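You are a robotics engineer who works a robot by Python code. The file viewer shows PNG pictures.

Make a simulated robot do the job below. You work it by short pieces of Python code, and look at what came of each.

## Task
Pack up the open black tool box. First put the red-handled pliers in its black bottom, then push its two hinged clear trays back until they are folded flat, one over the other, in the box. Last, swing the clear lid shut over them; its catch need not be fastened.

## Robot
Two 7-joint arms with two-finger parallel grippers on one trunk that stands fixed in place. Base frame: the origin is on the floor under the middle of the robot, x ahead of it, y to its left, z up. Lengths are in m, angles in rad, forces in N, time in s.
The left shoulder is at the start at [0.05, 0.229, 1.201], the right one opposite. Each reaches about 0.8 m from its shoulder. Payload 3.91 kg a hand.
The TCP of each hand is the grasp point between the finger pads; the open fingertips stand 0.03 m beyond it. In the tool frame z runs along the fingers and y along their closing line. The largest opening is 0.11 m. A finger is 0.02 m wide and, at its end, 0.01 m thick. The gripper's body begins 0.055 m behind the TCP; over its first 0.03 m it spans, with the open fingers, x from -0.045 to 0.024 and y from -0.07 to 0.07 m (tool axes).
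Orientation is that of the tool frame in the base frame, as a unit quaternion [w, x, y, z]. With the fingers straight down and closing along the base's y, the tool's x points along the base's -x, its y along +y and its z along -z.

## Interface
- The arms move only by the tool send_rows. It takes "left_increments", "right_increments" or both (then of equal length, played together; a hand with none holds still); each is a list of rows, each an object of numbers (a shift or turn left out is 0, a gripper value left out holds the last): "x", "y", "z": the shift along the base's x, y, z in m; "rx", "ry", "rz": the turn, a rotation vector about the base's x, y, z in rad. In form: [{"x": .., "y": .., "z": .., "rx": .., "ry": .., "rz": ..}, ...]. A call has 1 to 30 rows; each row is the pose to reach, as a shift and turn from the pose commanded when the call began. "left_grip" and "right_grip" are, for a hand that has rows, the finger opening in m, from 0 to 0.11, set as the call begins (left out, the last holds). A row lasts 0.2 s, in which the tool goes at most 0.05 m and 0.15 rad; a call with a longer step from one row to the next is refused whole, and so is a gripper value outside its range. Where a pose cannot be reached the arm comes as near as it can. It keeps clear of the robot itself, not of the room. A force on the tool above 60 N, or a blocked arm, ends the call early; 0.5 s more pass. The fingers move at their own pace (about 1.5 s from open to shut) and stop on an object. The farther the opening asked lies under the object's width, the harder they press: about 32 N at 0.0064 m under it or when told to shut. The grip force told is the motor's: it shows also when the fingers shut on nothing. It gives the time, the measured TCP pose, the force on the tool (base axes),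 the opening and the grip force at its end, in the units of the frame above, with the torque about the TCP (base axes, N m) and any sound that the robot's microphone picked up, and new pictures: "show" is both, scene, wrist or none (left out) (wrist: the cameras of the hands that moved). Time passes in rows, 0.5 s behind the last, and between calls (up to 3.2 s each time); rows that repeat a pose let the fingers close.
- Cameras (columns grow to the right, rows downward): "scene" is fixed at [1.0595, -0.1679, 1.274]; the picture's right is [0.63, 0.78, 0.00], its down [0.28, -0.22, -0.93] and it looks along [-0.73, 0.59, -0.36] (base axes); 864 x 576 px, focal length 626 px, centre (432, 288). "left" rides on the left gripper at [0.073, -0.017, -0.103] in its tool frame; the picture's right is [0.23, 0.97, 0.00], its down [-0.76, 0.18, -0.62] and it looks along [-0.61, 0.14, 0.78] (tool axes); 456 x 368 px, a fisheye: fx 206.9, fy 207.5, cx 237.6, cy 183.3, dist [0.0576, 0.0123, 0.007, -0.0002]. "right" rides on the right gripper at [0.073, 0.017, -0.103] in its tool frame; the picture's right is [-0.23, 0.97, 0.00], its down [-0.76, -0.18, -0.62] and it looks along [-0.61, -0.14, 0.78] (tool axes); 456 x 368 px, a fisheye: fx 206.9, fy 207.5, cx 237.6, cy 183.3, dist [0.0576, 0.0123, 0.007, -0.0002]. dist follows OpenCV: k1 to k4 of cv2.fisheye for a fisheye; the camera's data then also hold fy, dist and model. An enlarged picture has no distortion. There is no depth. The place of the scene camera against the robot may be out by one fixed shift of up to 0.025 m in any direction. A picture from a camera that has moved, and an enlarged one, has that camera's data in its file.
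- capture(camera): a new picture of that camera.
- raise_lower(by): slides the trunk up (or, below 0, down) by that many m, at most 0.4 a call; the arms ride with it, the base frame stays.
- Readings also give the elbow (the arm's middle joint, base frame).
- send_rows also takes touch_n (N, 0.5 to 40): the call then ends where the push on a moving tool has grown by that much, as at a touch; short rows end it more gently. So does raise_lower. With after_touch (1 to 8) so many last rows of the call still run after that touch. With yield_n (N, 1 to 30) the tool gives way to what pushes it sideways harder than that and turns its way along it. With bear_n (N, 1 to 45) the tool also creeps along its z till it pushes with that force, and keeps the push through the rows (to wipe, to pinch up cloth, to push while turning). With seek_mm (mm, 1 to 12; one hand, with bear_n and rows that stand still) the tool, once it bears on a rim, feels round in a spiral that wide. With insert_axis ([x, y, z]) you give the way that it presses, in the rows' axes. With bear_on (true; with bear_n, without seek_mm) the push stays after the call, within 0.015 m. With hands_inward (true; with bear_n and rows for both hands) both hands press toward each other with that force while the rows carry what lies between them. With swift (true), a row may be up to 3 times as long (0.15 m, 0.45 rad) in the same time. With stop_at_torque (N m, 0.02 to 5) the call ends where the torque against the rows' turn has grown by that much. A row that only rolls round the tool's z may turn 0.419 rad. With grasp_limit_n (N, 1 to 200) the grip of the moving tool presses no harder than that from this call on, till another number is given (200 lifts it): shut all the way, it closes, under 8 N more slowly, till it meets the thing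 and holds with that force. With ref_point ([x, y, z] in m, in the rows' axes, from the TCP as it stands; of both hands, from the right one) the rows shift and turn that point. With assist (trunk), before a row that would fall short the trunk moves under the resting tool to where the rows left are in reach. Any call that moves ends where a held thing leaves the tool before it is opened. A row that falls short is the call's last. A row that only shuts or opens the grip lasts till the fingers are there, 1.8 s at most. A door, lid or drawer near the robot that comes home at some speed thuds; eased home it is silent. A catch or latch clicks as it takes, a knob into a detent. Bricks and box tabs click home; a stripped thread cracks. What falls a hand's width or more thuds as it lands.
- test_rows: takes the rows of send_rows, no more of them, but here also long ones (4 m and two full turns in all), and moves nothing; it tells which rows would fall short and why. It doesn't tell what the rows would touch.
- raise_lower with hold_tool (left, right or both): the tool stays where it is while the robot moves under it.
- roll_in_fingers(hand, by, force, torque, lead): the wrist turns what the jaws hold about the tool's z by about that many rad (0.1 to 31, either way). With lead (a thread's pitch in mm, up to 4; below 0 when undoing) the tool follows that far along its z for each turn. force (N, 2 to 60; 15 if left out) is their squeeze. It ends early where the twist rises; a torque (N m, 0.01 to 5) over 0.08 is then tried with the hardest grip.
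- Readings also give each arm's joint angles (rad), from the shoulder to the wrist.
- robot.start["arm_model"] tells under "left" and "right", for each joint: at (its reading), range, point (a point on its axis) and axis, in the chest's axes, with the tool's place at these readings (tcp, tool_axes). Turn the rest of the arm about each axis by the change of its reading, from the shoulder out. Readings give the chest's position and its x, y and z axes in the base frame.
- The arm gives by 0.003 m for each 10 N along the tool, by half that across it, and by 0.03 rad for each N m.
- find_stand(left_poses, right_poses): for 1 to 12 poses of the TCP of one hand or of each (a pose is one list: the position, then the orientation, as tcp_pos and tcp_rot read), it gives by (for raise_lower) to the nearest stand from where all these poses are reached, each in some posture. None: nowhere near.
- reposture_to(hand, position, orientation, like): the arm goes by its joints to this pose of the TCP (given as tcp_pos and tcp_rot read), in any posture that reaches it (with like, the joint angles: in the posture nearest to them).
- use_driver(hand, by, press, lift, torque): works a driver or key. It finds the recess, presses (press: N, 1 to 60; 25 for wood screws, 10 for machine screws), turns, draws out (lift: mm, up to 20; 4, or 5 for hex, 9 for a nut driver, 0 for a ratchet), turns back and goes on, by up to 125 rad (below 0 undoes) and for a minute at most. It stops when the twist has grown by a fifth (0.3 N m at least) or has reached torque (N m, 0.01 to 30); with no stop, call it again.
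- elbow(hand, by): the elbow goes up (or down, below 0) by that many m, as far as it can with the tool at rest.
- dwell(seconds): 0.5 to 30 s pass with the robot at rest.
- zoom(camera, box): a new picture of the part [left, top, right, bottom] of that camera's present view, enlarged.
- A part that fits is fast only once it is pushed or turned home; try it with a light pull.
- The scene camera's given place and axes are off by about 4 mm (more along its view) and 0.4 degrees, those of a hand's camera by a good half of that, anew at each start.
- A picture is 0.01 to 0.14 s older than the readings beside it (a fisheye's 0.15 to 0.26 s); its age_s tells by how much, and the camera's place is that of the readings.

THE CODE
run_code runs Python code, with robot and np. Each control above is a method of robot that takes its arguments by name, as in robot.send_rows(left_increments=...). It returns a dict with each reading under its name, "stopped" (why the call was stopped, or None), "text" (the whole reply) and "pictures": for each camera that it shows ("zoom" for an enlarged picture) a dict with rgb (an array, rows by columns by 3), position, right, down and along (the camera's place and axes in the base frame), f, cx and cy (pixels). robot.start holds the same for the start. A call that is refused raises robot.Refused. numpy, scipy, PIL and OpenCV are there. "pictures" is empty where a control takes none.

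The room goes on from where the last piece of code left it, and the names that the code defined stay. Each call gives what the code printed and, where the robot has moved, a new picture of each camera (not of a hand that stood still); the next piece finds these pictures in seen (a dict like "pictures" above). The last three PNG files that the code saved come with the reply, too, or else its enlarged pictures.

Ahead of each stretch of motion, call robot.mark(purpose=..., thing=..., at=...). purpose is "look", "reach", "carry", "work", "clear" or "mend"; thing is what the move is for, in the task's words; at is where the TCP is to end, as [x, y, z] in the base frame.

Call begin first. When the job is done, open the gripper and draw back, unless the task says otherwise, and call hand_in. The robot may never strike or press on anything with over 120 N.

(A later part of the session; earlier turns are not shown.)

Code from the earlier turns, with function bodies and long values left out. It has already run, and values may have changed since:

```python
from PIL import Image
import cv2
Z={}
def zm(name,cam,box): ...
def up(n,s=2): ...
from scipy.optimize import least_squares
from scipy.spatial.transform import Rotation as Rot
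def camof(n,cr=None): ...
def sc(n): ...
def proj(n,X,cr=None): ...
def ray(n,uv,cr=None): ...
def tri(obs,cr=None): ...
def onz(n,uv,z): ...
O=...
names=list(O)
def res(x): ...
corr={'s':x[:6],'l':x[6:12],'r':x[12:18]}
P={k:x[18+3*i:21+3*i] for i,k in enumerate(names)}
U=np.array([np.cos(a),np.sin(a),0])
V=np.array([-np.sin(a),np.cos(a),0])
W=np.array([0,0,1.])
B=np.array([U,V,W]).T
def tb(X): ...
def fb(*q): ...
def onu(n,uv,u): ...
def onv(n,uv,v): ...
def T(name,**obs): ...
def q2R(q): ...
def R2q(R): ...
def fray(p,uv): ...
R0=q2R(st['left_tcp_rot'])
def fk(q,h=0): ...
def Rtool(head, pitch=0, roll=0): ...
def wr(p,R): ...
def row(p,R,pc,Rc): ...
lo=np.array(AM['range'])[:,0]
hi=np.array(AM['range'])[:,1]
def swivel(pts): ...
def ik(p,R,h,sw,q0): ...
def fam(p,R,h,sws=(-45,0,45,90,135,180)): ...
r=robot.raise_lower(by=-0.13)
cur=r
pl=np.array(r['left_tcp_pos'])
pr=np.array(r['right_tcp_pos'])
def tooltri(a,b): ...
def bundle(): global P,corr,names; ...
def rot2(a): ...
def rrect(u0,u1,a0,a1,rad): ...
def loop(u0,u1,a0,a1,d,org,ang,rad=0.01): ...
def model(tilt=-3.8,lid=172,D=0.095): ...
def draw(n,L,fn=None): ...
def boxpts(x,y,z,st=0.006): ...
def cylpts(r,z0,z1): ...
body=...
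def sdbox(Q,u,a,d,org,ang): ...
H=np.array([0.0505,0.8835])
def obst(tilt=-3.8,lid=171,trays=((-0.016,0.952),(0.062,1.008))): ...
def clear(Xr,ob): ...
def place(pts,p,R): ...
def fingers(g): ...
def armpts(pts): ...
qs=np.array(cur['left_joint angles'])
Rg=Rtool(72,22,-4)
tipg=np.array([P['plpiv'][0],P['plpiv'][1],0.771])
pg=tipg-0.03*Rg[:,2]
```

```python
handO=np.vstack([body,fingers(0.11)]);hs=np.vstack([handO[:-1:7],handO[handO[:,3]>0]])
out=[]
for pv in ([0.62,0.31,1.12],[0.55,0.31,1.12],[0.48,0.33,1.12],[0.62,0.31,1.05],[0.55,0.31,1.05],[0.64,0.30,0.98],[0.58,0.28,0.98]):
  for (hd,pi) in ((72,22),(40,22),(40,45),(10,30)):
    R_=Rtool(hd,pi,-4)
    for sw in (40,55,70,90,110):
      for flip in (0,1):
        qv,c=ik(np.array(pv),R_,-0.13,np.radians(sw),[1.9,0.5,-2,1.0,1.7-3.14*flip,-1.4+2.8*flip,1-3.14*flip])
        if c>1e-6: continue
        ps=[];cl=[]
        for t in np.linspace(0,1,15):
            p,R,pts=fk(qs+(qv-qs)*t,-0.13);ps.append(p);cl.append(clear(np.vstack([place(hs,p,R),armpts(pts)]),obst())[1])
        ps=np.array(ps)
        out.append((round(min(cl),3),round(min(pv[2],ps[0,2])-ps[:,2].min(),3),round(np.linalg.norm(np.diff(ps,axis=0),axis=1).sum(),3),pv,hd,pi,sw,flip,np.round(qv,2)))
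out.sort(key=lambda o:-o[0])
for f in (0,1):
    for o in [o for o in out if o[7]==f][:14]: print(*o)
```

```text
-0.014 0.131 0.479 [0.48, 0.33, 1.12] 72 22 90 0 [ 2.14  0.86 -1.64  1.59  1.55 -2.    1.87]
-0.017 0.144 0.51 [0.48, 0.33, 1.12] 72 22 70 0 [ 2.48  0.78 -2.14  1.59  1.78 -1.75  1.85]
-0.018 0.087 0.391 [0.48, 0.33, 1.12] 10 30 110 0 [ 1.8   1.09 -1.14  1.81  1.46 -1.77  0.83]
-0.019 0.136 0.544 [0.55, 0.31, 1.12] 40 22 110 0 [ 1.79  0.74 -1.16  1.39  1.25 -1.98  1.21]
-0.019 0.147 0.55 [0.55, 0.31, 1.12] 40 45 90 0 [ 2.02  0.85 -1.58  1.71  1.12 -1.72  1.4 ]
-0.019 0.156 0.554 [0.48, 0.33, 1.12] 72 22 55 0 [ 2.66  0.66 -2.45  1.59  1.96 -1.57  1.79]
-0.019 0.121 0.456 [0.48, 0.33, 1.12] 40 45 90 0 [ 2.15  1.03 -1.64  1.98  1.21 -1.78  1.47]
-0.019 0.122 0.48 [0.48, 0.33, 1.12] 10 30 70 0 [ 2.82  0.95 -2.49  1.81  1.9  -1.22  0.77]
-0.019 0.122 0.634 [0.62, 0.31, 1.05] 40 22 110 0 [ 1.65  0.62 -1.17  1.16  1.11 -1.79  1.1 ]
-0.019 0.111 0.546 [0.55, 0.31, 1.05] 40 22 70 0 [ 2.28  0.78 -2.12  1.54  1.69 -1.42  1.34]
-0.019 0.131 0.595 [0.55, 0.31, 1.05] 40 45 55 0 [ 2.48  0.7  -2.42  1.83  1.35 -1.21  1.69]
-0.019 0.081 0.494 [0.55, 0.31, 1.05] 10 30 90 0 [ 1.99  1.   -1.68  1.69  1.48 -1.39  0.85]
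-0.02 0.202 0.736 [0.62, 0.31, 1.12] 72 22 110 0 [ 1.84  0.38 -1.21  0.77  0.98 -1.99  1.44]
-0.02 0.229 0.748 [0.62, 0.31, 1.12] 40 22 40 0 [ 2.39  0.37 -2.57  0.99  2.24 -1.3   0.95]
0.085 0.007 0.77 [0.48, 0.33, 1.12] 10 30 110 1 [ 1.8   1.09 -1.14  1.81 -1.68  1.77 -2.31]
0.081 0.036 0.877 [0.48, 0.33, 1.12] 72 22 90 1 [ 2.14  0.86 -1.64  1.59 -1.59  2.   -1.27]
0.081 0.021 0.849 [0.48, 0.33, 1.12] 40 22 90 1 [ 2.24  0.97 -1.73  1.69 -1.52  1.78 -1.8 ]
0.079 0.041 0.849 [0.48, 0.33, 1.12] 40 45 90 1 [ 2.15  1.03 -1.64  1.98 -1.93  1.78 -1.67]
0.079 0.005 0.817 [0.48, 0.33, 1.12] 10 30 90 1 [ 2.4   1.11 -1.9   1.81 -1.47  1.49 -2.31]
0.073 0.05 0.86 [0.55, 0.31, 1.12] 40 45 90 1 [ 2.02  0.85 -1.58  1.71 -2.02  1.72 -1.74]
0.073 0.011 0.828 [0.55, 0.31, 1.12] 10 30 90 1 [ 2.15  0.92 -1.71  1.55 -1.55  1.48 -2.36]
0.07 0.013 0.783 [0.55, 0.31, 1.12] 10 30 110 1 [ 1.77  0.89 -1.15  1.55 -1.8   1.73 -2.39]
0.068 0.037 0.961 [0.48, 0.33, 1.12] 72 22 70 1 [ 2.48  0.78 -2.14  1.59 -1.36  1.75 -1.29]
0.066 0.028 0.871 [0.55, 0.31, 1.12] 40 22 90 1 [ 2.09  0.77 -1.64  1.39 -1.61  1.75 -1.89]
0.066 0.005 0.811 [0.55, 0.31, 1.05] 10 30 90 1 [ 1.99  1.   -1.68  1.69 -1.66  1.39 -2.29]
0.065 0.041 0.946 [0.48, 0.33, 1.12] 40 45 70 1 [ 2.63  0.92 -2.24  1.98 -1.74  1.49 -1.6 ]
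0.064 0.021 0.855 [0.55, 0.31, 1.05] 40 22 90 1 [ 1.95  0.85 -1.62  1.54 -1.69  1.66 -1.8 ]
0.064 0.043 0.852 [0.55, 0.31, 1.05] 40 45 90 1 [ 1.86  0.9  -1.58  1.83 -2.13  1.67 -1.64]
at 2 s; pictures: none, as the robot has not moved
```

```python
from scipy.spatial.transform import Slerp
def jac(q,h):
    p,R,_=fk(q,h);J=np.zeros((6,7))
    for i in range(7):
        d=np.array(q,float);d[i]+=1e-5;p2,R2,_=fk(d,h);J[:,i]=np.r_[p2-p,0.3*Rot.from_matrix(R2@R.T).as_rotvec()]/1e-5
    return p,R,J
def follow(q,poses,bias=0.03):
    q=np.array(q,float);Q=[];E=[]
    for p,R,h in poses:
        for it in range(4):
            pp,RR,J=jac(q,h);e=np.r_[p-pp,0.3*Rot.from_matrix(R@RR.T).as_rotvec()]
            free=np.ones(7)
            for k in range(3):
                Jf=J*free;Ji=Jf.T@np.linalg.inv(Jf@Jf.T+1e-4*np.eye(6))
                g=-bias*((q-(lo+hi)/2)/((hi-lo)/2))**5*free
                dq=Ji@e+(np.eye(7)-Ji@Jf)@g;bad=((q+dq<lo)|(q+dq>hi))&(free>0)
                if not bad.any():break
                free[bad]=0
            q=np.clip(q+dq,lo,hi)
        Q.append(q.copy());E.append(np.linalg.norm(e))
    return np.array(Q),np.array(E)
def seg(a,b,n=12):
    sl=Slerp([0,1],Rot.from_matrix([a[1],b[1]]));return [(a[0]+(b[0]-a[0])*t,sl(t).as_matrix(),a[2]+(b[2]-a[2])*t) for t in np.linspace(0,1,n+1)[1:]]
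def tipose(tip,R,h): return (np.array(tip)-0.03*R[:,2],R,h)
def lidpose(phi,beta,h,ut=0.615,rc=0.178,dc=0.048,side=1,alpha=0,Hh=(0.043,0.888)):
    f=np.radians(phi);b=np.radians(beta);rh=V*np.cos(f)+W*np.sin(f);dh=V*np.sin(f)-W*np.cos(f)
    f2=f-np.radians(alpha);r2=V*np.cos(f2)+W*np.sin(f2)
    z=U*np.cos(b)-r2*np.sin(b);x=-side*(r2*np.cos(b)+U*np.sin(b));R=np.array([x,np.cross(z,x),z]).T
    return tipose(fb(ut,*Hh)+rc*rh+dc*dh,R,h)
via=(np.array([0.55,0.31,1.05]),Rtool(40,22,-4),-0.13);qv=[1.95,0.85,-1.62,1.54,-1.69,1.66,-1.8]
for h2 in (0.03,-0.13):
    keys=[('grasp',(pg,Rg,-0.13)),('lift',(pg+[-0.01,0,0.16],Rg,h2)),('over',tipose(fb(0.69,-0.12,0.96),Rtool(125,8,-4),h2)),('place',tipose(fb(0.69,-0.075,0.78),Rtool(125,8,-4),h2)),('up',tipose(fb(0.69,-0.075,1.03),Rtool(125,8,-4),h2)),
      ('tray0',tipose(fb(0.74,0.192,0.98),Rtool(45,35),h2)),('tray1',tipose(fb(0.74,0.04,0.96),Rtool(45,35),h2))]
    q=qv;a=via
    for nm,b in keys:
        Q,E=follow(q,seg(a,b));q=Q[-1];a=b;pts=fk(q,b[2])[2];print(h2,nm,np.round(q,2),round(E.max(),4),round(np.degrees(swivel(pts))),clear(armpts(pts),obst()))
    for side in(1,-1):
        ph=np.arange(9,181,5.7);be=np.interp(ph,[9,80,110,180],[25,45,45,5])
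        L=[lidpose(p_,b_,h2,side=side) for p_,b_ in zip(ph,be)]
        Q,E=follow(q,seg(a,L[0],15)+L)
        for i in range(15,len(Q),5): print('   side',side,round(ph[i-15]),np.round(Q[i],2),round(E[i],4),round(np.degrees(swivel(fk(Q[i],h2)[2]))))
```

```text
0.03 grasp [ 1.44  0.29 -1.74  0.4  -1.81  1.25 -1.69] 0.0001 80 ('front', 0.073)
0.03 lift [ 1.45  0.37 -1.74  0.58 -1.84  1.27 -1.59] 0.0 80 ('tray1', 0.1805)
0.03 over [ 1.51  0.77 -1.64  1.05 -1.69  1.51 -0.67] 0.0 85 ('tray1', 0.1593)
0.03 place [ 1.17  0.71 -1.67  0.83 -1.72  1.15 -0.76] 0.0 78 ('tray0', 0.051)
0.03 up [ 1.62  0.93 -1.6   1.21 -1.69  1.65 -0.69] 0.0 89 ('tray1', 0.1941)
0.03 tray0 [ 1.5   1.77 -1.74  1.73 -2.1   0.93 -2.17] 0.0 80 ('tray1', 0.1255)
0.03 tray1 [ 1.4   1.39 -1.66  1.69 -2.25  1.09 -1.82] 0.0 81 ('tray1', 0.099)
   side 1 9 [ 2.04  2.44 -2.45  1.65 -2.86 -0.37 -0.96] 0.0902 84
   side 1 38 [ 1.9   2.52 -2.31  2.03 -2.82  0.01 -1.4 ] 0.0 87
   side 1 66 [ 1.5   2.24 -1.82  2.34 -2.54  0.64 -1.57] 0.0 80
   side 1 94 [ 1.36  1.7  -1.4   2.36 -2.37  1.51 -1.68] 0.0 88
   side 1 123 [ 1.76  1.07 -1.99  2.14 -2.45  1.97 -1.65] 0.0 78
   side 1 151 [ 1.73  0.54 -2.4   1.85 -2.47  1.99 -1.68] 0.0 54
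   side 1 180 [ 1.5   0.34 -2.57  1.6  -2.7   1.92 -2.01] 0.0 44
   side -1 9 [-1.08  1.89  0.2   1.97 -2.82  1.18 -2.7 ] 0.2944 48
   side -1 38 [ 0.74  2.21 -1.47  2.22 -2.82  0.42 -2.95] 0.2746 49
   side -1 66 [-0.39  2.57 -0.58  2.42 -2.82  0.66 -2.95] 0.1309 13
   side -1 94 [-0.76  2.57 -0.31  2.49 -2.82  1.27 -2.95] 0.1657 11
   side -1 123 [-1.15  2.57 -0.14  2.49 -2.82  1.8  -2.95] 0.2756 8
   side -1 151 [-1.15  2.57 -0.49  2.47 -2.86  1.79 -2.95] 0.4099 -20
   side -1 180 [-1.15  2.57 -0.43  2.46 -2.86  1.79 -2.95] 0.5539 -15
-0.13 grasp [ 1.44  0.29 -1.74  0.4  -1.81  1.25 -1.69] 0.0001 80 ('front', 0.073)
-0.13 lift [ 1.72  0.41 -1.72  0.64 -1.79  1.53 -1.67] 0.0 83 ('tray1', 0.1248)
-0.13 over [ 1.82  0.74 -1.68  0.99 -1.59  1.78 -0.74] 0.0 88 ('tray1', 0.097)
-0.13 place [ 1.53  0.9  -1.76  1.18 -1.65  1.42 -0.67] 0.0 80 ('tray1', 0.0083)
-0.13 up [ 1.98  0.81 -1.71  1.01 -1.57  1.9  -0.81] 0.0 90 ('tray1', 0.1336)
-0.13 tray0 [ 2.09  1.75 -1.72  1.71 -2.01  1.48 -2.46] 0.0 108 ('tray1', 0.1118)
-0.13 tray1 [ 1.87  1.41 -1.7   1.71 -2.04  1.44 -2.06] 0.0 95 ('tray1', 0.0902)
   side 1 9 [ 1.75  2.51 -2.27  2.07 -1.83 -0.37 -1.89] 0.0 78
   side 1 38 [ 1.59  2.54 -1.72  2.26 -1.79  0.24 -2.02] 0.0 87
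   side 1 66 [ 1.3   2.31 -1.08  2.31 -1.78  0.86 -1.92] 0.0 87
   side 1 94 [ 0.41  1.73  0.1   2.21 -1.94  1.77 -1.92] 0.0011 97
   side 1 123 [-0.37  2.44  0.44  2.09 -1.82  1.61 -1.71] 0.0 47
   side 1 151 [-0.92  2.56  0.71  2.02 -2.25  1.96 -1.9 ] 0.0 50
   side 1 180 [-1.05  2.56  0.55  2.1  -2.64  1.87 -2.25] 0.0421 46
   side -1 9 [ 0.69  2.34 -1.09  2.44 -2.86  0.69 -2.83] 0.2115 55
   side -1 38 [ 0.24  2.57 -0.86  2.41 -2.86  0.36 -2.83] 0.1702 32
   side -1 66 [-0.17  2.57 -0.54  2.44 -2.86  0.89 -2.83] 0.1958 22
   side -1 94 [-0.46  2.57 -0.41  2.44 -2.86  1.12 -2.83] 0.2844 16
   side -1 123 [-0.93  2.57 -0.44  2.44 -2.86  1.71 -2.83] 0.375 -3
   side -1 151 [-1.06  2.57 -1.16  2.44 -2.86  1.92 -2.83] 0.5015 -49
   side -1 180 [-1.06  2.57 -0.68  2.44 -2.86  1.92 -2.83] 0.5743 -26
at 2 s; pictures: none, as the robot has not moved
```

```python
def now():
    return np.array(cur['left_tcp_pos']),q2R(cur['left_tcp_rot'])
pc,Rc=now()
for p1,hd,pi in [([0.42,0.42,1.12],-20,50),([0.39,0.44,1.12],0,50),([0.39,0.44,1.10],0,70),([0.42,0.40,1.10],-30,70),([0.45,0.38,1.09],-40,80),([0.45,0.42,1.09],-20,80),([0.38,0.45,1.09],-30,60),([0.5,0.3,1.1],0,30),([0.45,0.25,1.0],0,30),([0.38,0.33,1.0],-40,50),([0.33,0.40,1.0],0,20)]:
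    ps=[(np.array(p1),Rtool(hd,pi)),(np.array([0.6,0.3,1.0]),Rtool(50,22,-4)),(pg,Rg)]
    w=ps[0][0]-0.19*ps[0][1][:,2]
    print(p1,hd,pi,round(np.linalg.norm(w-[0.05,0.54,1.071]),3),robot.test_rows(left_increments=[row(p,R,pc,Rc) for p,R in ps])['text'][:260])
```

```text
[0.42, 0.42, 1.12] -20 50 0.298 every row is in reach
[0.39, 0.44, 1.12] 0 50 0.278 every row is in reach
[0.39, 0.44, 1.1] 0 70 0.212 every row is in reach
[0.42, 0.4, 1.1] -30 70 0.24 every row is in reach
[0.45, 0.38, 1.09] -40 80 0.265 every row is in reach
[0.45, 0.42, 1.09] -20 80 0.237 every row is in reach
[0.38, 0.45, 1.09] -30 60 0.22 every row is in reach
[0.5, 0.3, 1.1] 0 30 0.47 left hand would fall short: row 3 (row 3: joint 1, 2 at its end (1 is at the shoulder); short by 0.16 m and 0.279 rad; another posture of the arm reaches the last pose; with assist the robot looks for a place from which the rows are in reach)
[0.45, 0.25, 1.0] 0 30 0.431 left hand would fall short: row 3 (row 3: joint 1, 2 at its end (1 is at the shoulder); short by 0.16 m and 0.279 rad; another posture of the arm reaches the last pose; with assist the robot looks for a place from which the rows are in reach)
[0.38, 0.33, 1.0] -40 50 0.253 every row is in reach
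[0.33, 0.4, 1.0] 0 20 0.278 every row is in reach
at 2 s; pictures: scene
```

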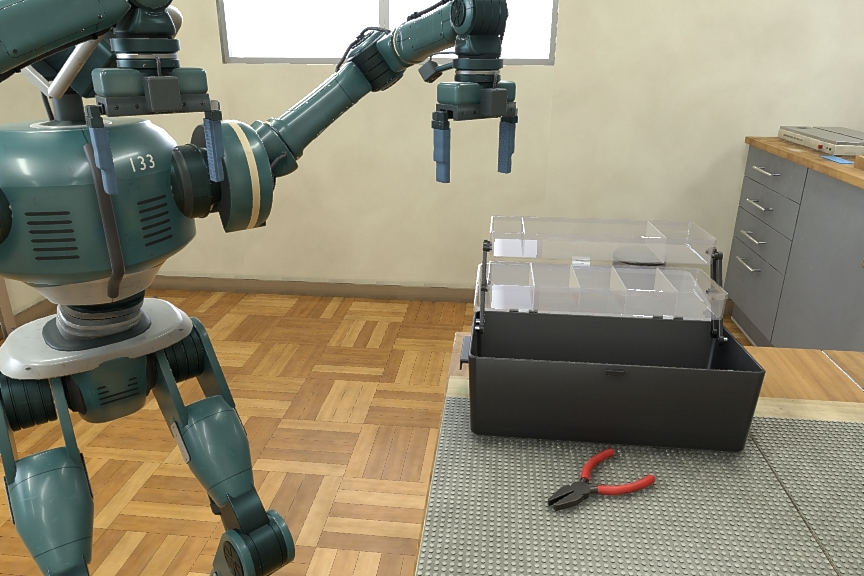

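```python
from scipy.interpolate import CubicSpline,PchipInterpolator
from scipy.spatial.transform import RotationSpline
def resample(Pp,Rr,dmax,amax,n=None):
    Rr=Rot.from_matrix(Rr) if not isinstance(Rr,Rot) else Rr
    ds=np.maximum(np.linalg.norm(np.diff(Pp,axis=0),axis=1)/dmax,(Rr[1:]*Rr[:-1].inv()).magnitude()/amax)+1e-9
    S=np.r_[0,np.cumsum(ds)]
    n=n or int(np.ceil(S[-1]+2))
    w=np.minimum(1,np.minimum(np.arange(1,n+1),np.arange(n,0,-1))/3.0);s=np.minimum(np.cumsum(w)/w.sum()*S[-1],S[-1])
    sl=Slerp(S,Rr)
    return [(np.array([np.interp(t,S,Pp[:,i]) for i in range(3)]),sl(t).as_matrix()) for t in s]
def path(keys,dmax=0.04,amax=0.135,start=None,n=None):
    ks=[start or now()]+[(np.array(k[0]),k[1]) for k in keys]
    Rk=Rot.from_matrix([k[1] for k in ks]);Pk=np.array([k[0] for k in ks])
    t=np.r_[0,np.cumsum(np.hypot(np.linalg.norm(np.diff(Pk,axis=0),axis=1)/0.04,(Rk[1:]*Rk[:-1].inv()).magnitude()/0.135)+1e-6)]
    tt=np.linspace(0,t[-1],400)
    return resample(PchipInterpolator(t,Pk@B)(tt)@B.T,RotationSpline(t,Rk)(tt),dmax,amax,n)
def rows_of(ps):
    pc,Rc=now();return [row(p[0],p[1],pc,Rc) for p in ps]
def test(ps): return robot.test_rows(left_increments=rows_of(ps))['text']
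def report():
    p,R=now();h=cur['chest position'][2]-1.2012;pts=fk(cur['left_joint angles'],h)[2]
    print('t',cur['time'],'stopped',cur['stopped'],'tcp',p,'tip(b)',tb(p+0.03*R[:,2]),'F',cur['left_contact_force'],'Fb',tb(cur['left_contact_force']),'T',cur['left_wrist_torque'],'gap',cur['left_finger_gap'],cur['left_gripper_force'],'q',cur['left_joint angles'],'swivel',round(np.degrees(swivel(pts))),'h',round(h,3))
    known=('time','left_','right_','trunk travel','chest ')
    print([l for l in cur['text'].split('\n') if not l.startswith(known)])
def go(ps,**kw):
    global cur
    cur=robot.send_rows(left_increments=rows_of(ps),**kw);report();return cur
def check(ps,ob,g=0.04,extra=None,sws=(60,90,120,150,180),step=2):
    h=cur['chest position'][2]-1.2012;hp=np.vstack([body,fingers(g)])
    for i,pr_ in list(enumerate(ps))[::-1][::step][::-1]:
        p,R=pr_[:2];w=p-0.19*R[:,2];s=np.array([0.05,0.229,1.2012+(pr_[2] if len(pr_)>2 else h)]);d=np.linalg.norm(w-s);n=(w-s)/d
        a_=(d*d+0.3106**2-0.3007**2)/(2*d);o_=np.sqrt(max(0,0.3106**2-a_*a_));upv=W-n*n[2];upv/=np.linalg.norm(upv);lf=np.cross(upv,n);ar=[]
        for sw in np.radians(sws):
            e=s+a_*n+o_*(upv*np.cos(sw)+lf*np.sin(sw));ar.append(clear(armpts([0,0,0,e,0,w]),ob)[1])
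        print(i,np.round(tb(p+0.03*R[:,2]),3),round(d,3),clear(place(hp,p,R),ob),ar,clear(place(extra,p,R),ob) if extra is not None else '')
ps=path([([0.425,0.41,1.11],Rtool(-22,52)),([0.56,0.31,1.03],Rtool(25,38,-2)),(pg-0.075*Rg[:,2],Rg)])
print(len(ps),test(ps));check(ps,obst())
```

```text
23 every row is in reach
0 [0.589 0.046 1.092] 0.462 ('tray1', 0.0842) [0.269, 0.2128, 0.1229, 0.0575, 0.0526] 
2 [0.592 0.036 1.092] 0.44 ('tray1', 0.0811) [0.2663, 0.2278, 0.1368, 0.0596, 0.0501] 
4 [0.594 0.019 1.093] 0.416 ('tray1', 0.0812) [0.2534, 0.238, 0.1492, 0.0676, 0.0497] 
6 [ 0.597 -0.003  1.093] 0.393 ('tray1', 0.0899) [0.2293, 0.2244, 0.1579, 0.0763, 0.0536] 
8 [ 0.601 -0.044  1.089] 0.362 ('tray1', 0.1111) [0.1927, 0.1927, 0.1479, 0.0819, 0.0706] 
10 [ 0.612 -0.105  1.064] 0.349 ('tray1', 0.113) [0.1838, 0.1775, 0.0914, 0.0712, 0.0921] 
12 [ 0.622 -0.149  1.039] 0.371 ('tray0', 0.1315) [0.2001, 0.1368, 0.0574, 0.0708, 0.1162] 
14 [ 0.63  -0.18   1.012] 0.409 ('front', 0.1114) [0.2031, 0.1136, 0.0489, 0.0799, 0.1317] 
16 [ 0.642 -0.2    0.979] 0.452 ('front', 0.0856) [0.1841, 0.0987, 0.0505, 0.0903, 0.1362] 
18 [ 0.664 -0.222  0.932] 0.502 ('front', 0.066) [0.1527, 0.0816, 0.0579, 0.0917, 0.1311] 
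20 [ 0.695 -0.237  0.872] 0.556 ('front', 0.0688) [0.1281, 0.0809, 0.0775, 0.0939, 0.111] 
22 [ 0.711 -0.24   0.84 ] 0.583 ('front', 0.0615) [0.1251, 0.0967, 0.0851, 0.0945, 0.0997]
at 2 s; pictures: scene
```

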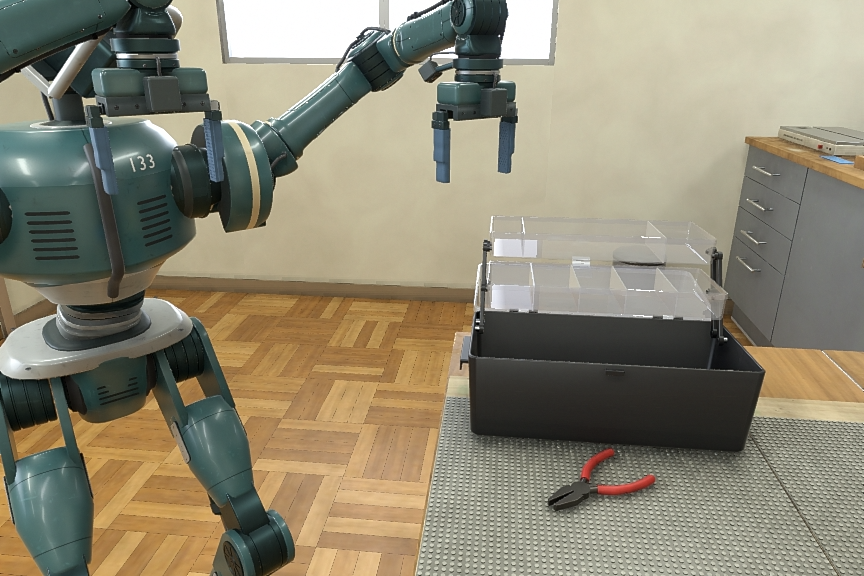

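```python
robot.mark(purpose='reach',thing='red-handled pliers',at=[float(v) for v in pg])
ps=path([([0.425,0.41,1.11],Rtool(-22,52)),([0.56,0.31,1.03],Rtool(25,38,-2)),(pg-0.065*Rg[:,2],Rg)],n=26)
t_=test(ps);print(t_)
assert t_.startswith('every')
go(ps,left_grip=0.04)
zm('l8','left',[150,80,330,260]);up('l8');zm('s8','scene',[440,300,740,530]);up('s8',1)
```

```text
every row is in reach
t 8.1 stopped None tcp [0.6696 0.326  0.859 ] tip(b) [ 0.715  -0.2398  0.8313] F [-0.1, -0.6, 0.3] Fb [-0.495  -0.3536  0.3   ] T [-0.01, 0.0, -0.01] gap 0.0405 0.1 q [1.267, 0.3, -0.766, 0.696, 0.457, -1.63, 1.401] swivel 133 h -0.132
["left joints allow a turn about the tool's z of: [4.538, -1.745]"]
at 8 s; pictures: scene, left, l8.png, s8.png
```

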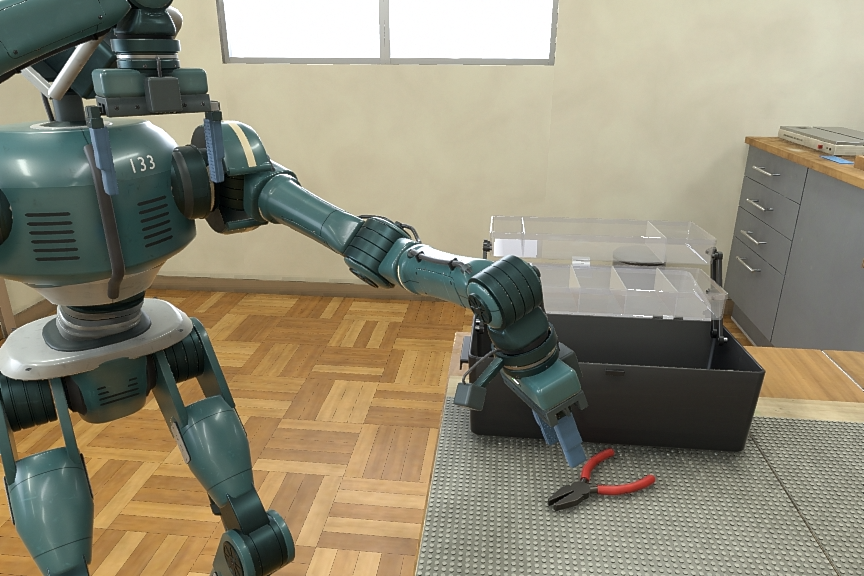

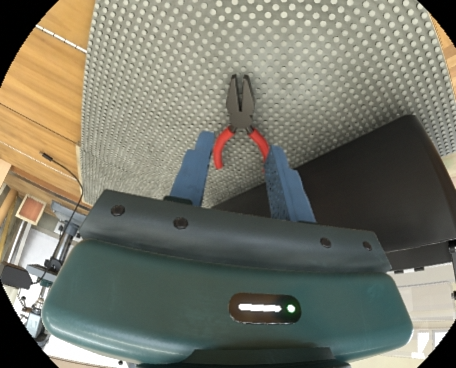

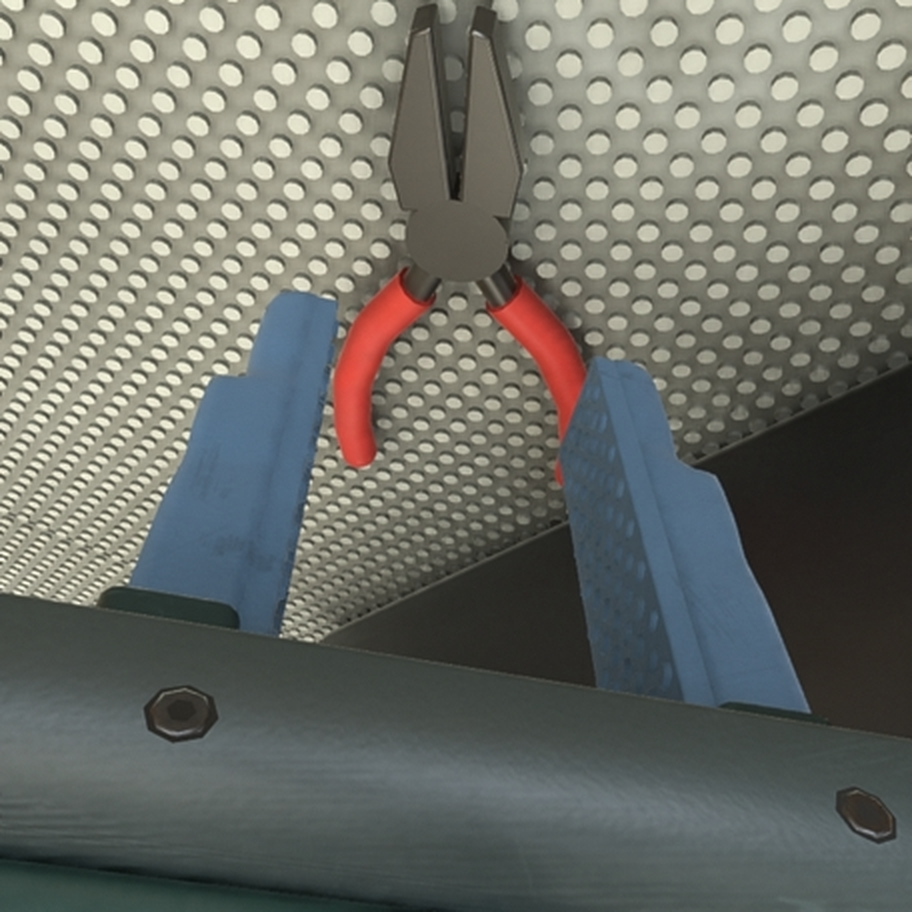

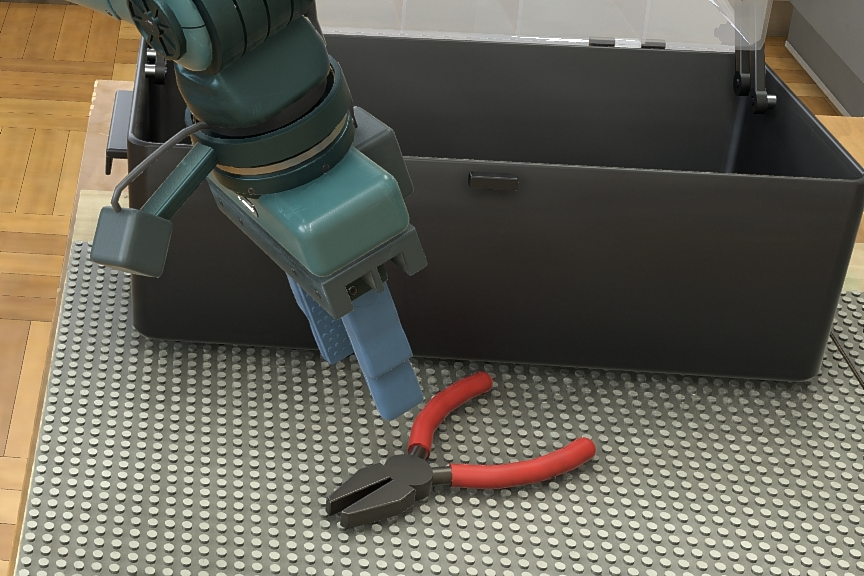

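```python
zm('l9','left',[185,55,295,165]);up('l9')
pc,Rc=now();print(Z['l9']['position'],(Z['l9']['position']-pc)@Rc)
# camera corrections of the left hand kept in the tool frame
cl_tool=np.r_[corr['l'][:3]@R0,corr['l'][3:]@R0]
TOOL={}
_camof=camof
def camof(n,cr=None):
    p=Z[n]; c=(cr or corr)[n[0]]
    R=np.array([p['right'],p['down'],p['along']]).T
    Uu,_,Vt=np.linalg.svd(R);R=Uu@Vt
    if n[0]=='l':
        p0_=Z['left0'];Rr=np.array([p0_['right'],p0_['down'],p0_['along']]).T;M=R@Rr.T;c=np.r_[M@c[:3],M@c[3:]]
    return np.array(p['position'])+c[:3], Rot.from_rotvec(c[3:]).as_matrix()@R, p
zero={k:np.zeros(6) for k in 'slr'}
g=cur['left_finger_gap']/2
for cr in (corr,zero):
    print([np.round(proj('l8',pc+Rc@np.array(f),cr)) for f in([.01,-g,.03],[.01,g,.03],[-.01,g,.03])])
print([np.round(proj('s8',pc+Rc@np.array(f))) for f in([.01,-g-.01,.03],[-.01,-g-.01,.03],[.01,g,.03])])
def studs(n):
    im=Z[n]['rgb'].astype(np.float32);gy=im.mean(2);bg=cv2.GaussianBlur(gy,(0,0),12)
    m=((gy-bg>18)&(gy>150)&(abs(im[...,0]-im[...,1])<20)).astype(np.uint8);m=cv2.morphologyEx(m,cv2.MORPH_OPEN,np.ones((3,3)))
    k,lab,stt,ce=cv2.connectedComponentsWithStats(m)
    return np.array([c for c,s_ in zip(ce[1:],stt[1:]) if 60<s_[4]<900 and s_[4]/(s_[2]*s_[3])>0.68 and s_[0]>0 and s_[1]>0 and s_[0]+s_[2]<im.shape[1] and s_[1]+s_[3]<im.shape[0]])+0.5
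from scipy.spatial import cKDTree
for n in('l9','s4','l6'):
    c=studs(n);X=np.array([onz(n,u*sc(n),0.765) for u in c]);pr_=cKDTree(X).query_pairs(0.0095,output_type='ndarray');d=tb(X[pr_[:,0]]-X[pr_[:,1]])
    du=np.abs(d[np.abs(d[:,0])>0.006,0]);dv=np.abs(d[np.abs(d[:,1])>0.006,1]);oz=camof(n)[0][2]
    print(n,len(c),du.mean(),dv.mean(),'z tops',oz-(oz-0.765)*0.008/np.r_[du,dv].mean())
O['plpiv']['l8']=(456,241);O['j1']['l8']=(483,27);O['j2']['l8']=(421,29);O['plh']['l8']=(361,453)
bundle()
```

```text
[0.6458 0.2205 0.9276] [ 0.0741 -0.0171 -0.103 ]
[array([335., 301.]), array([581., 353.]), array([545., 452.])]
[array([326., 306.]), array([576., 359.]), array([540., 460.])]
[array([388., 426.]), array([425., 403.]), array([332., 369.])]
l9 177 0.007993408696512857 0.007972608109654094 z tops 0.7646587653391232
s4 280 0.007985394404667527 0.007942782355519025 z tops 0.7627341233807776
code20:28: RuntimeWarning: Mean of empty slice.
  print(n,len(c),du.mean(),dv.mean(),'z tops',oz-(oz-0.765)*0.008/np.r_[du,dv].mean())
numpy/_core/_methods.py:144: RuntimeWarning: invalid value encountered in scalar divide
  ret = ret.dtype.type(ret / rcount)
l6 4 nan nan z tops nan
{'s': array([-0.0054, -0.0025, -0.0058,  0.0022, -0.0023,  0.0035]), 'l': array([-0.0002, -0.0022,  0.002 , -0.0026, -0.0083, -0.0014]), 'r': array([ 0.0005, -0.0004,  0.0025,  0.0008,  0.0039, -0.0012])} 27.44797303732692
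pivA [ 0.5921 -0.0006  0.8724] [2.9 1.1 1.  1.3 0.4]
pivB [0.5916 0.0273 0.8716] [0.7 1.  0.5 0.4 0.5]
topA [0.6026 0.0614 0.9819] [6.  0.3 0.3 3. ]
topB [0.6025 0.0892 0.9806] [1.2 0.3 0.3 2.5]
midA [0.6028 0.0302 0.9277] [3.5 4.2 0.7 1.9 0.6]
midB [0.6025 0.0583 0.9262] [0.6 1.9 0.9 1.6]
board [0.5549 0.0478 0.762 ] [0.4 0.7 1.4]
plate [ 0.5569 -0.0215  0.763 ] [1.4 1.6 2.7 2.4]
table [0.5509 0.2462 0.7503] [0.9 1.6 0.9]
plpiv [ 0.7366 -0.2328  0.7761] [0.3 0.2 0.1]
plh [ 0.8256 -0.2015  0.7729] [1.5 1.7 4.6]
j1 [ 0.6964 -0.2584  0.7757] [6.6 3.5 2.4]
j2 [ 0.7037 -0.2668  0.7764] [0.8 0.4 0.6]
h1 [ 0.5803 -0.0907  0.863 ] [1.1 1.  1.5 1.3 1.1]
h2 [ 0.5801 -0.0023  0.8599] [0.6 1.1 0.2 1.9 2.2]
div1 [ 0.6795 -0.0141  0.9512] [0.7 0.9 1.2 0.2]
div4 [ 0.8787 -0.0143  0.9507] [0.8 1. ]
udiv [0.6648 0.1885 0.9987] [2.1 1.1 0.8]
at 8 s; pictures: l9.png
```

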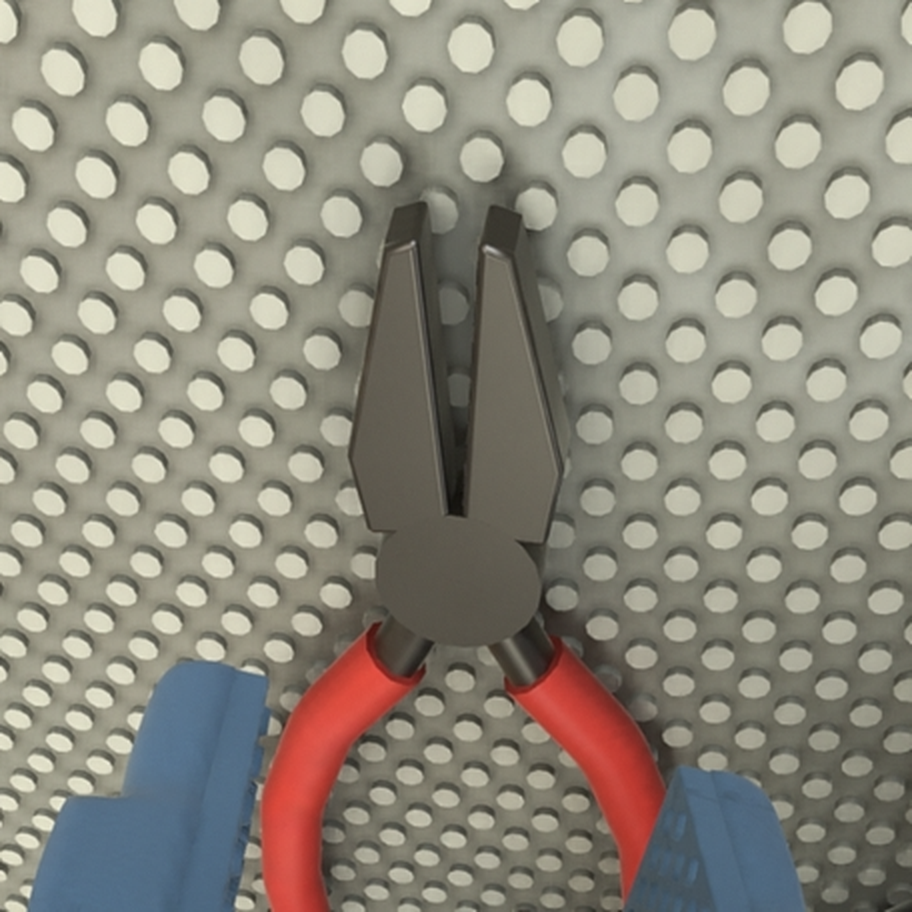

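```python
piv=onz('l9',(459,583),0.776);jm=(onz('l9',(400,247),0.7755)+onz('l9',(497,249),0.7755))/2
ax=(piv-jm)*[1,1,0];ax/=np.linalg.norm(ax);lat=np.cross(W,ax);print(piv,np.degrees(np.arctan2(ax[1],ax[0])))
for uv,z in [((349,455),.7755),((561,467),.7755),((368,528),.7755),((545,542),.7755),((376,580),.776),((541,588),.776),((366,640),.772),((561,655),.772),((400,247),.7755),((497,249),.7755)]:
    X=onz('l9',uv,z)-piv;print(uv,round(X@ax,4),round(X@lat,4))
for hd,pi,ro in [(72,22,-4),(76,22,-4),(80,22,-4),(80,22,-6),(76,20,-5),(76,18,-6),(72,18,-5),(84,22,-6),(80,18,-7)]:
    R=Rtool(hd,pi,ro);tip=np.r_[piv[:2],0.771];p=tip-0.03*R[:,2];w=p-0.19*R[:,2]
    print(hd,pi,ro,round(np.linalg.norm(w-[0.05,0.229,cur['chest position'][2]]),4),test([(p,R)])[:150])
print(cur['chest position'],cur['chest axes'])
```

```text
[0.6853 0.3566 0.776 ] 85.12343691407418
(349, 455) -0.019 -0.0135
(561, 467) -0.0193 0.0132
(368, 528) -0.0078 -0.012
(545, 542) -0.0075 0.0115
(376, 580) 0.0006 -0.0115
(541, 588) -0.0002 0.0112
(366, 640) 0.0158 -0.0149
(561, 655) 0.0157 0.014
(400, 247) -0.0463 -0.0053
(497, 249) -0.0466 0.0053
72 22 -4 0.6053 every row is in reach
76 22 -4 0.6102 every row is in reach
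80 22 -4 0.6153 left hand would fall short: row 1 (row 1: the arm is stretched; short by 0.006 m and 0.017 rad; the last pose is in reach with the trunk moved by -0.0
80 22 -6 0.6081 every row is in reach
76 20 -5 0.6086 every row is in reach
76 18 -6 0.6072 every row is in reach
72 18 -5 0.6068 every row is in reach
84 22 -6 0.6133 every row is in reach
80 18 -7 0.6076 every row is in reach
[-0.0001, 0.0002, 1.0695] [[1.0, 0.0, -0.0001], [0.0, 1.0, 0.0001], [0.0001, -0.0001, 1.0]]
at 8 s; pictures: scene
```

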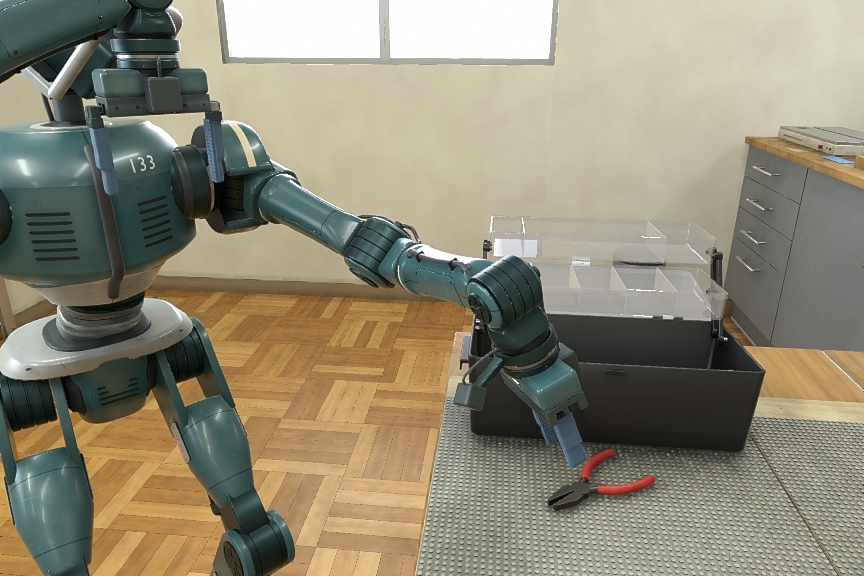

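```python
Rg=Rtool(74,21,-5);tipg=np.r_[piv[:2],0.7705]-0.001*ax-0.0005*lat;pg=tipg-0.03*Rg[:,2]
robot.mark(purpose='reach',thing='red-handled pliers',at=[float(v) for v in pg])
ps=path([(pg,Rg)],dmax=0.008);print(len(ps),test(ps));check(ps,obst(),step=3)
go(ps,left_grip=0.036,touch_n=4)
zm('l10','left',[170,70,320,220]);up('l10');zm('s9','scene',[520,430,670,530]);up('s9',1)
```

```text
11 every row is in reach
1 [ 0.717 -0.239  0.825] 0.589 ('table', 0.0537) [0.1221, 0.0948, 0.0842, 0.0858, 0.0904] 
4 [ 0.724 -0.237  0.804] 0.594 ('table', 0.0334) [0.1085, 0.0906, 0.0814, 0.0747, 0.0786] 
7 [ 0.732 -0.235  0.784] 0.601 ('table', 0.013) [0.0906, 0.0797, 0.0697, 0.0649, 0.0681] 
10 [ 0.736 -0.233  0.77 ] 0.606 ('table', -0.0005) [0.0785, 0.0704, 0.0632, 0.0601, 0.0623] 
t 11.4 stopped None tcp [0.6798 0.3456 0.7997] tip(b) [ 0.7357 -0.2333  0.7718] F [-0.2, 0.2, 0.0] Fb [-0.      0.2828  0.    ] T [-0.01, -0.03, 0.0] gap 0.0362 0.1 q [1.267, 0.232, -0.754, 0.41, 0.438, -1.398, 1.36] swivel 135 h -0.132
["left joints allow a turn about the tool's z of: [4.363, -1.745]"]
at 11 s; pictures: scene, left, l10.png, s9.png
```

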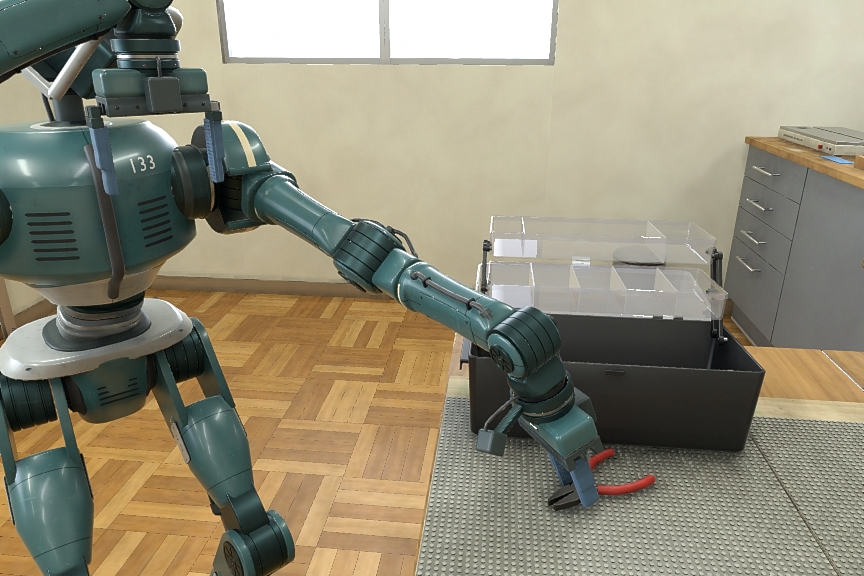

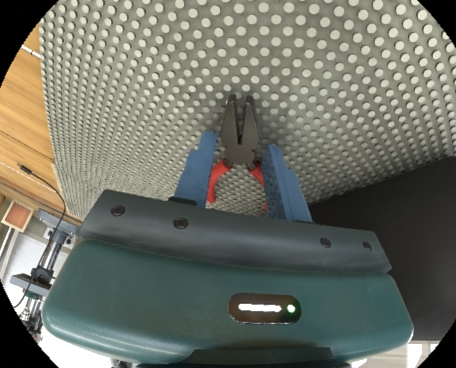

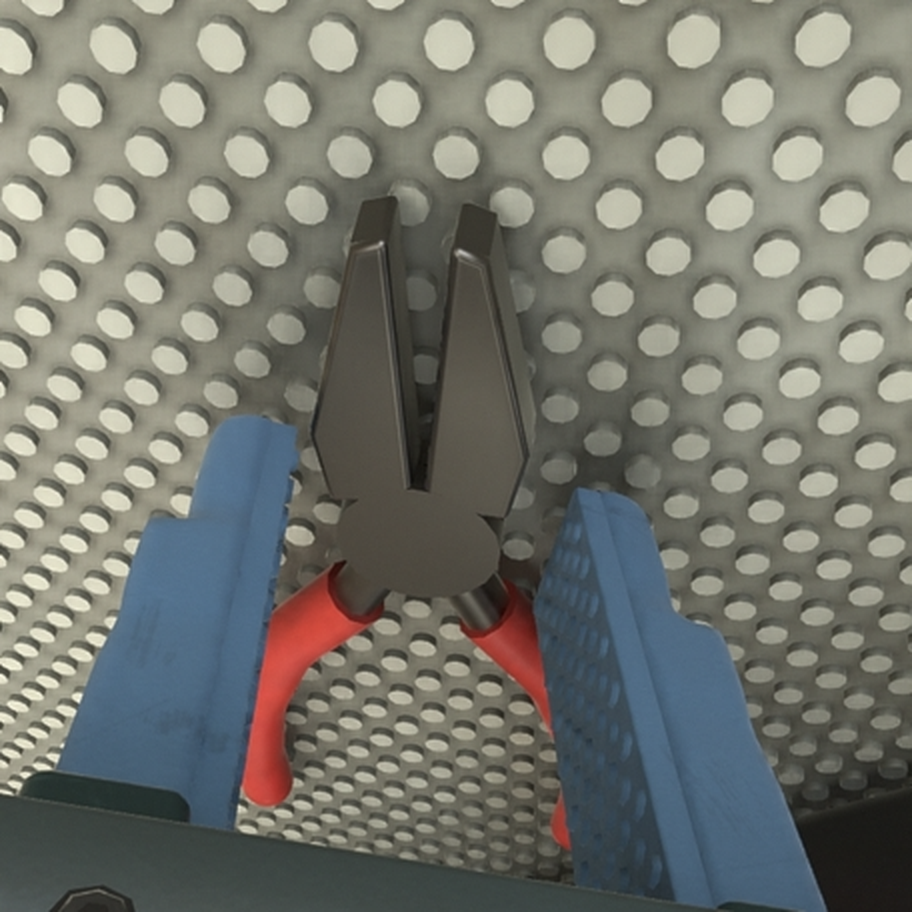

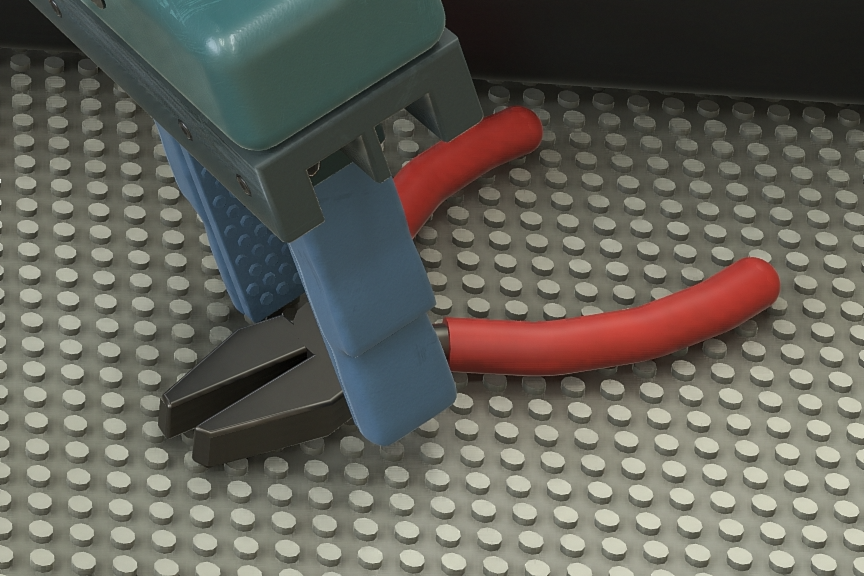

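```python
pc,Rc=now()
go([(pc+[0,0,-0.0008],Rc),(pc+[0,0,-0.0017],Rc)]+[(pc+[0,0,-0.0017],Rc)]*3,left_grip=0.0)
zm('l11','left',[170,70,320,220]);up('l11');zm('s10','scene',[520,430,670,530]);up('s10',1)
```

```text
t 13.0 stopped None tcp [0.6798 0.3455 0.7996] tip(b) [ 0.7357 -0.2334  0.7717] F [-0.7, 0.4, 3.8] Fb [-0.2121  0.7778  3.8   ] T [0.01, 0.03, 0.02] gap 0.0229 31.0 q [1.269, 0.23, -0.756, 0.403, 0.436, -1.395, 1.358] swivel 135 h -0.132
["left joints allow a turn about the tool's z of: [4.363, -1.745]"]
at 13 s; pictures: scene, left, l11.png, s10.png
```

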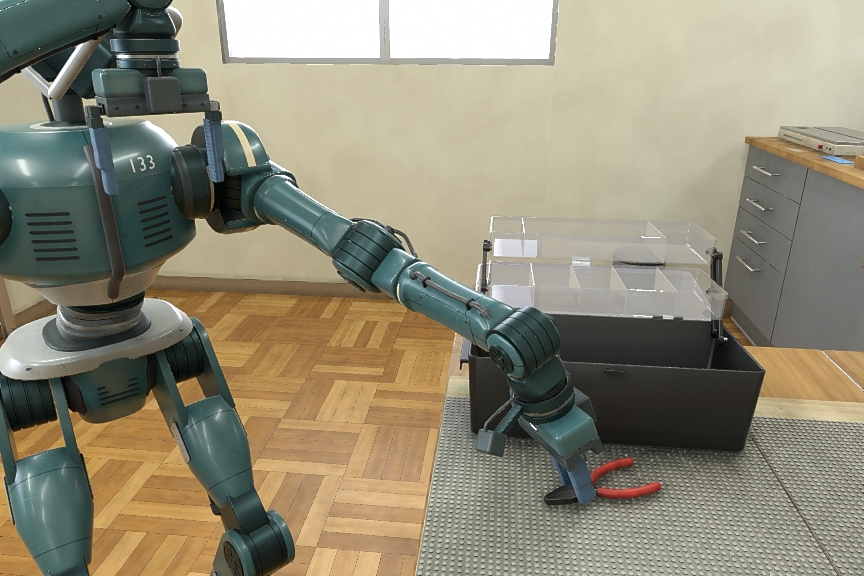

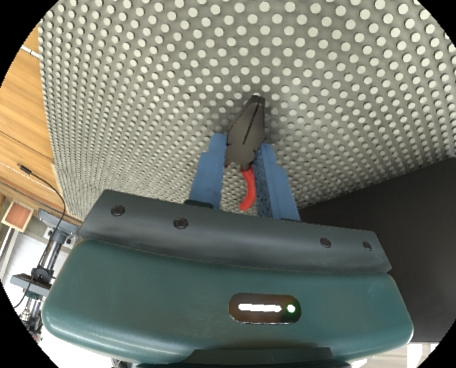

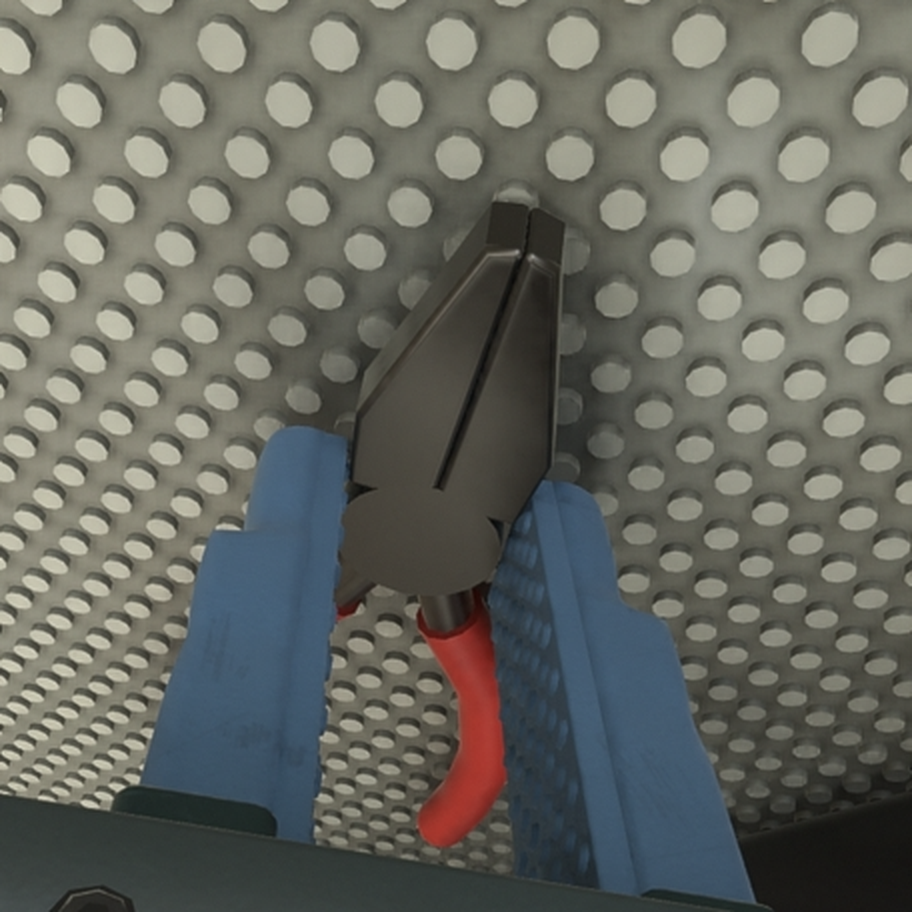

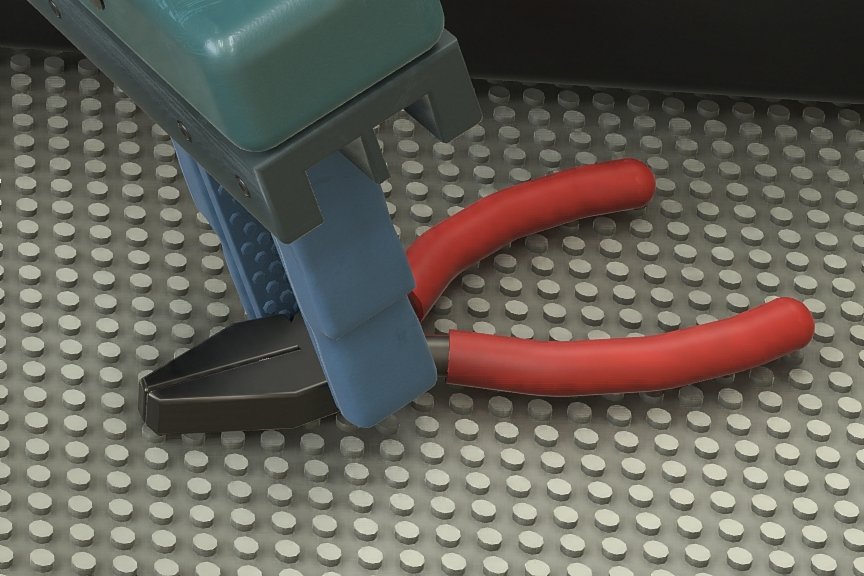

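```python
pG,RG=now()
robot.mark(purpose='carry',thing='red-handled pliers',at=[float(v) for v in fb(0.69,-0.08,0.815)])
cur=robot.raise_lower(by=0.03);report()
zm('l12','left',[170,70,320,220]);up('l12');zm('s11','scene',[520,410,670,510]);up('s11',1)
```

```text
t 14.0 stopped None tcp [0.6796 0.3461 0.8262] tip(b) [ 0.736  -0.2327  0.7984] F [0.0, -0.4, -0.5] Fb [-0.2828 -0.2828 -0.5   ] T [0.08, 0.03, 0.02] gap 0.0231 31.9 q [1.267, 0.243, -0.813, 0.419, 0.489, -1.393, 1.374] swivel 131 h -0.1
[]
at 14 s; pictures: scene, right, left, l12.png, s11.png
```

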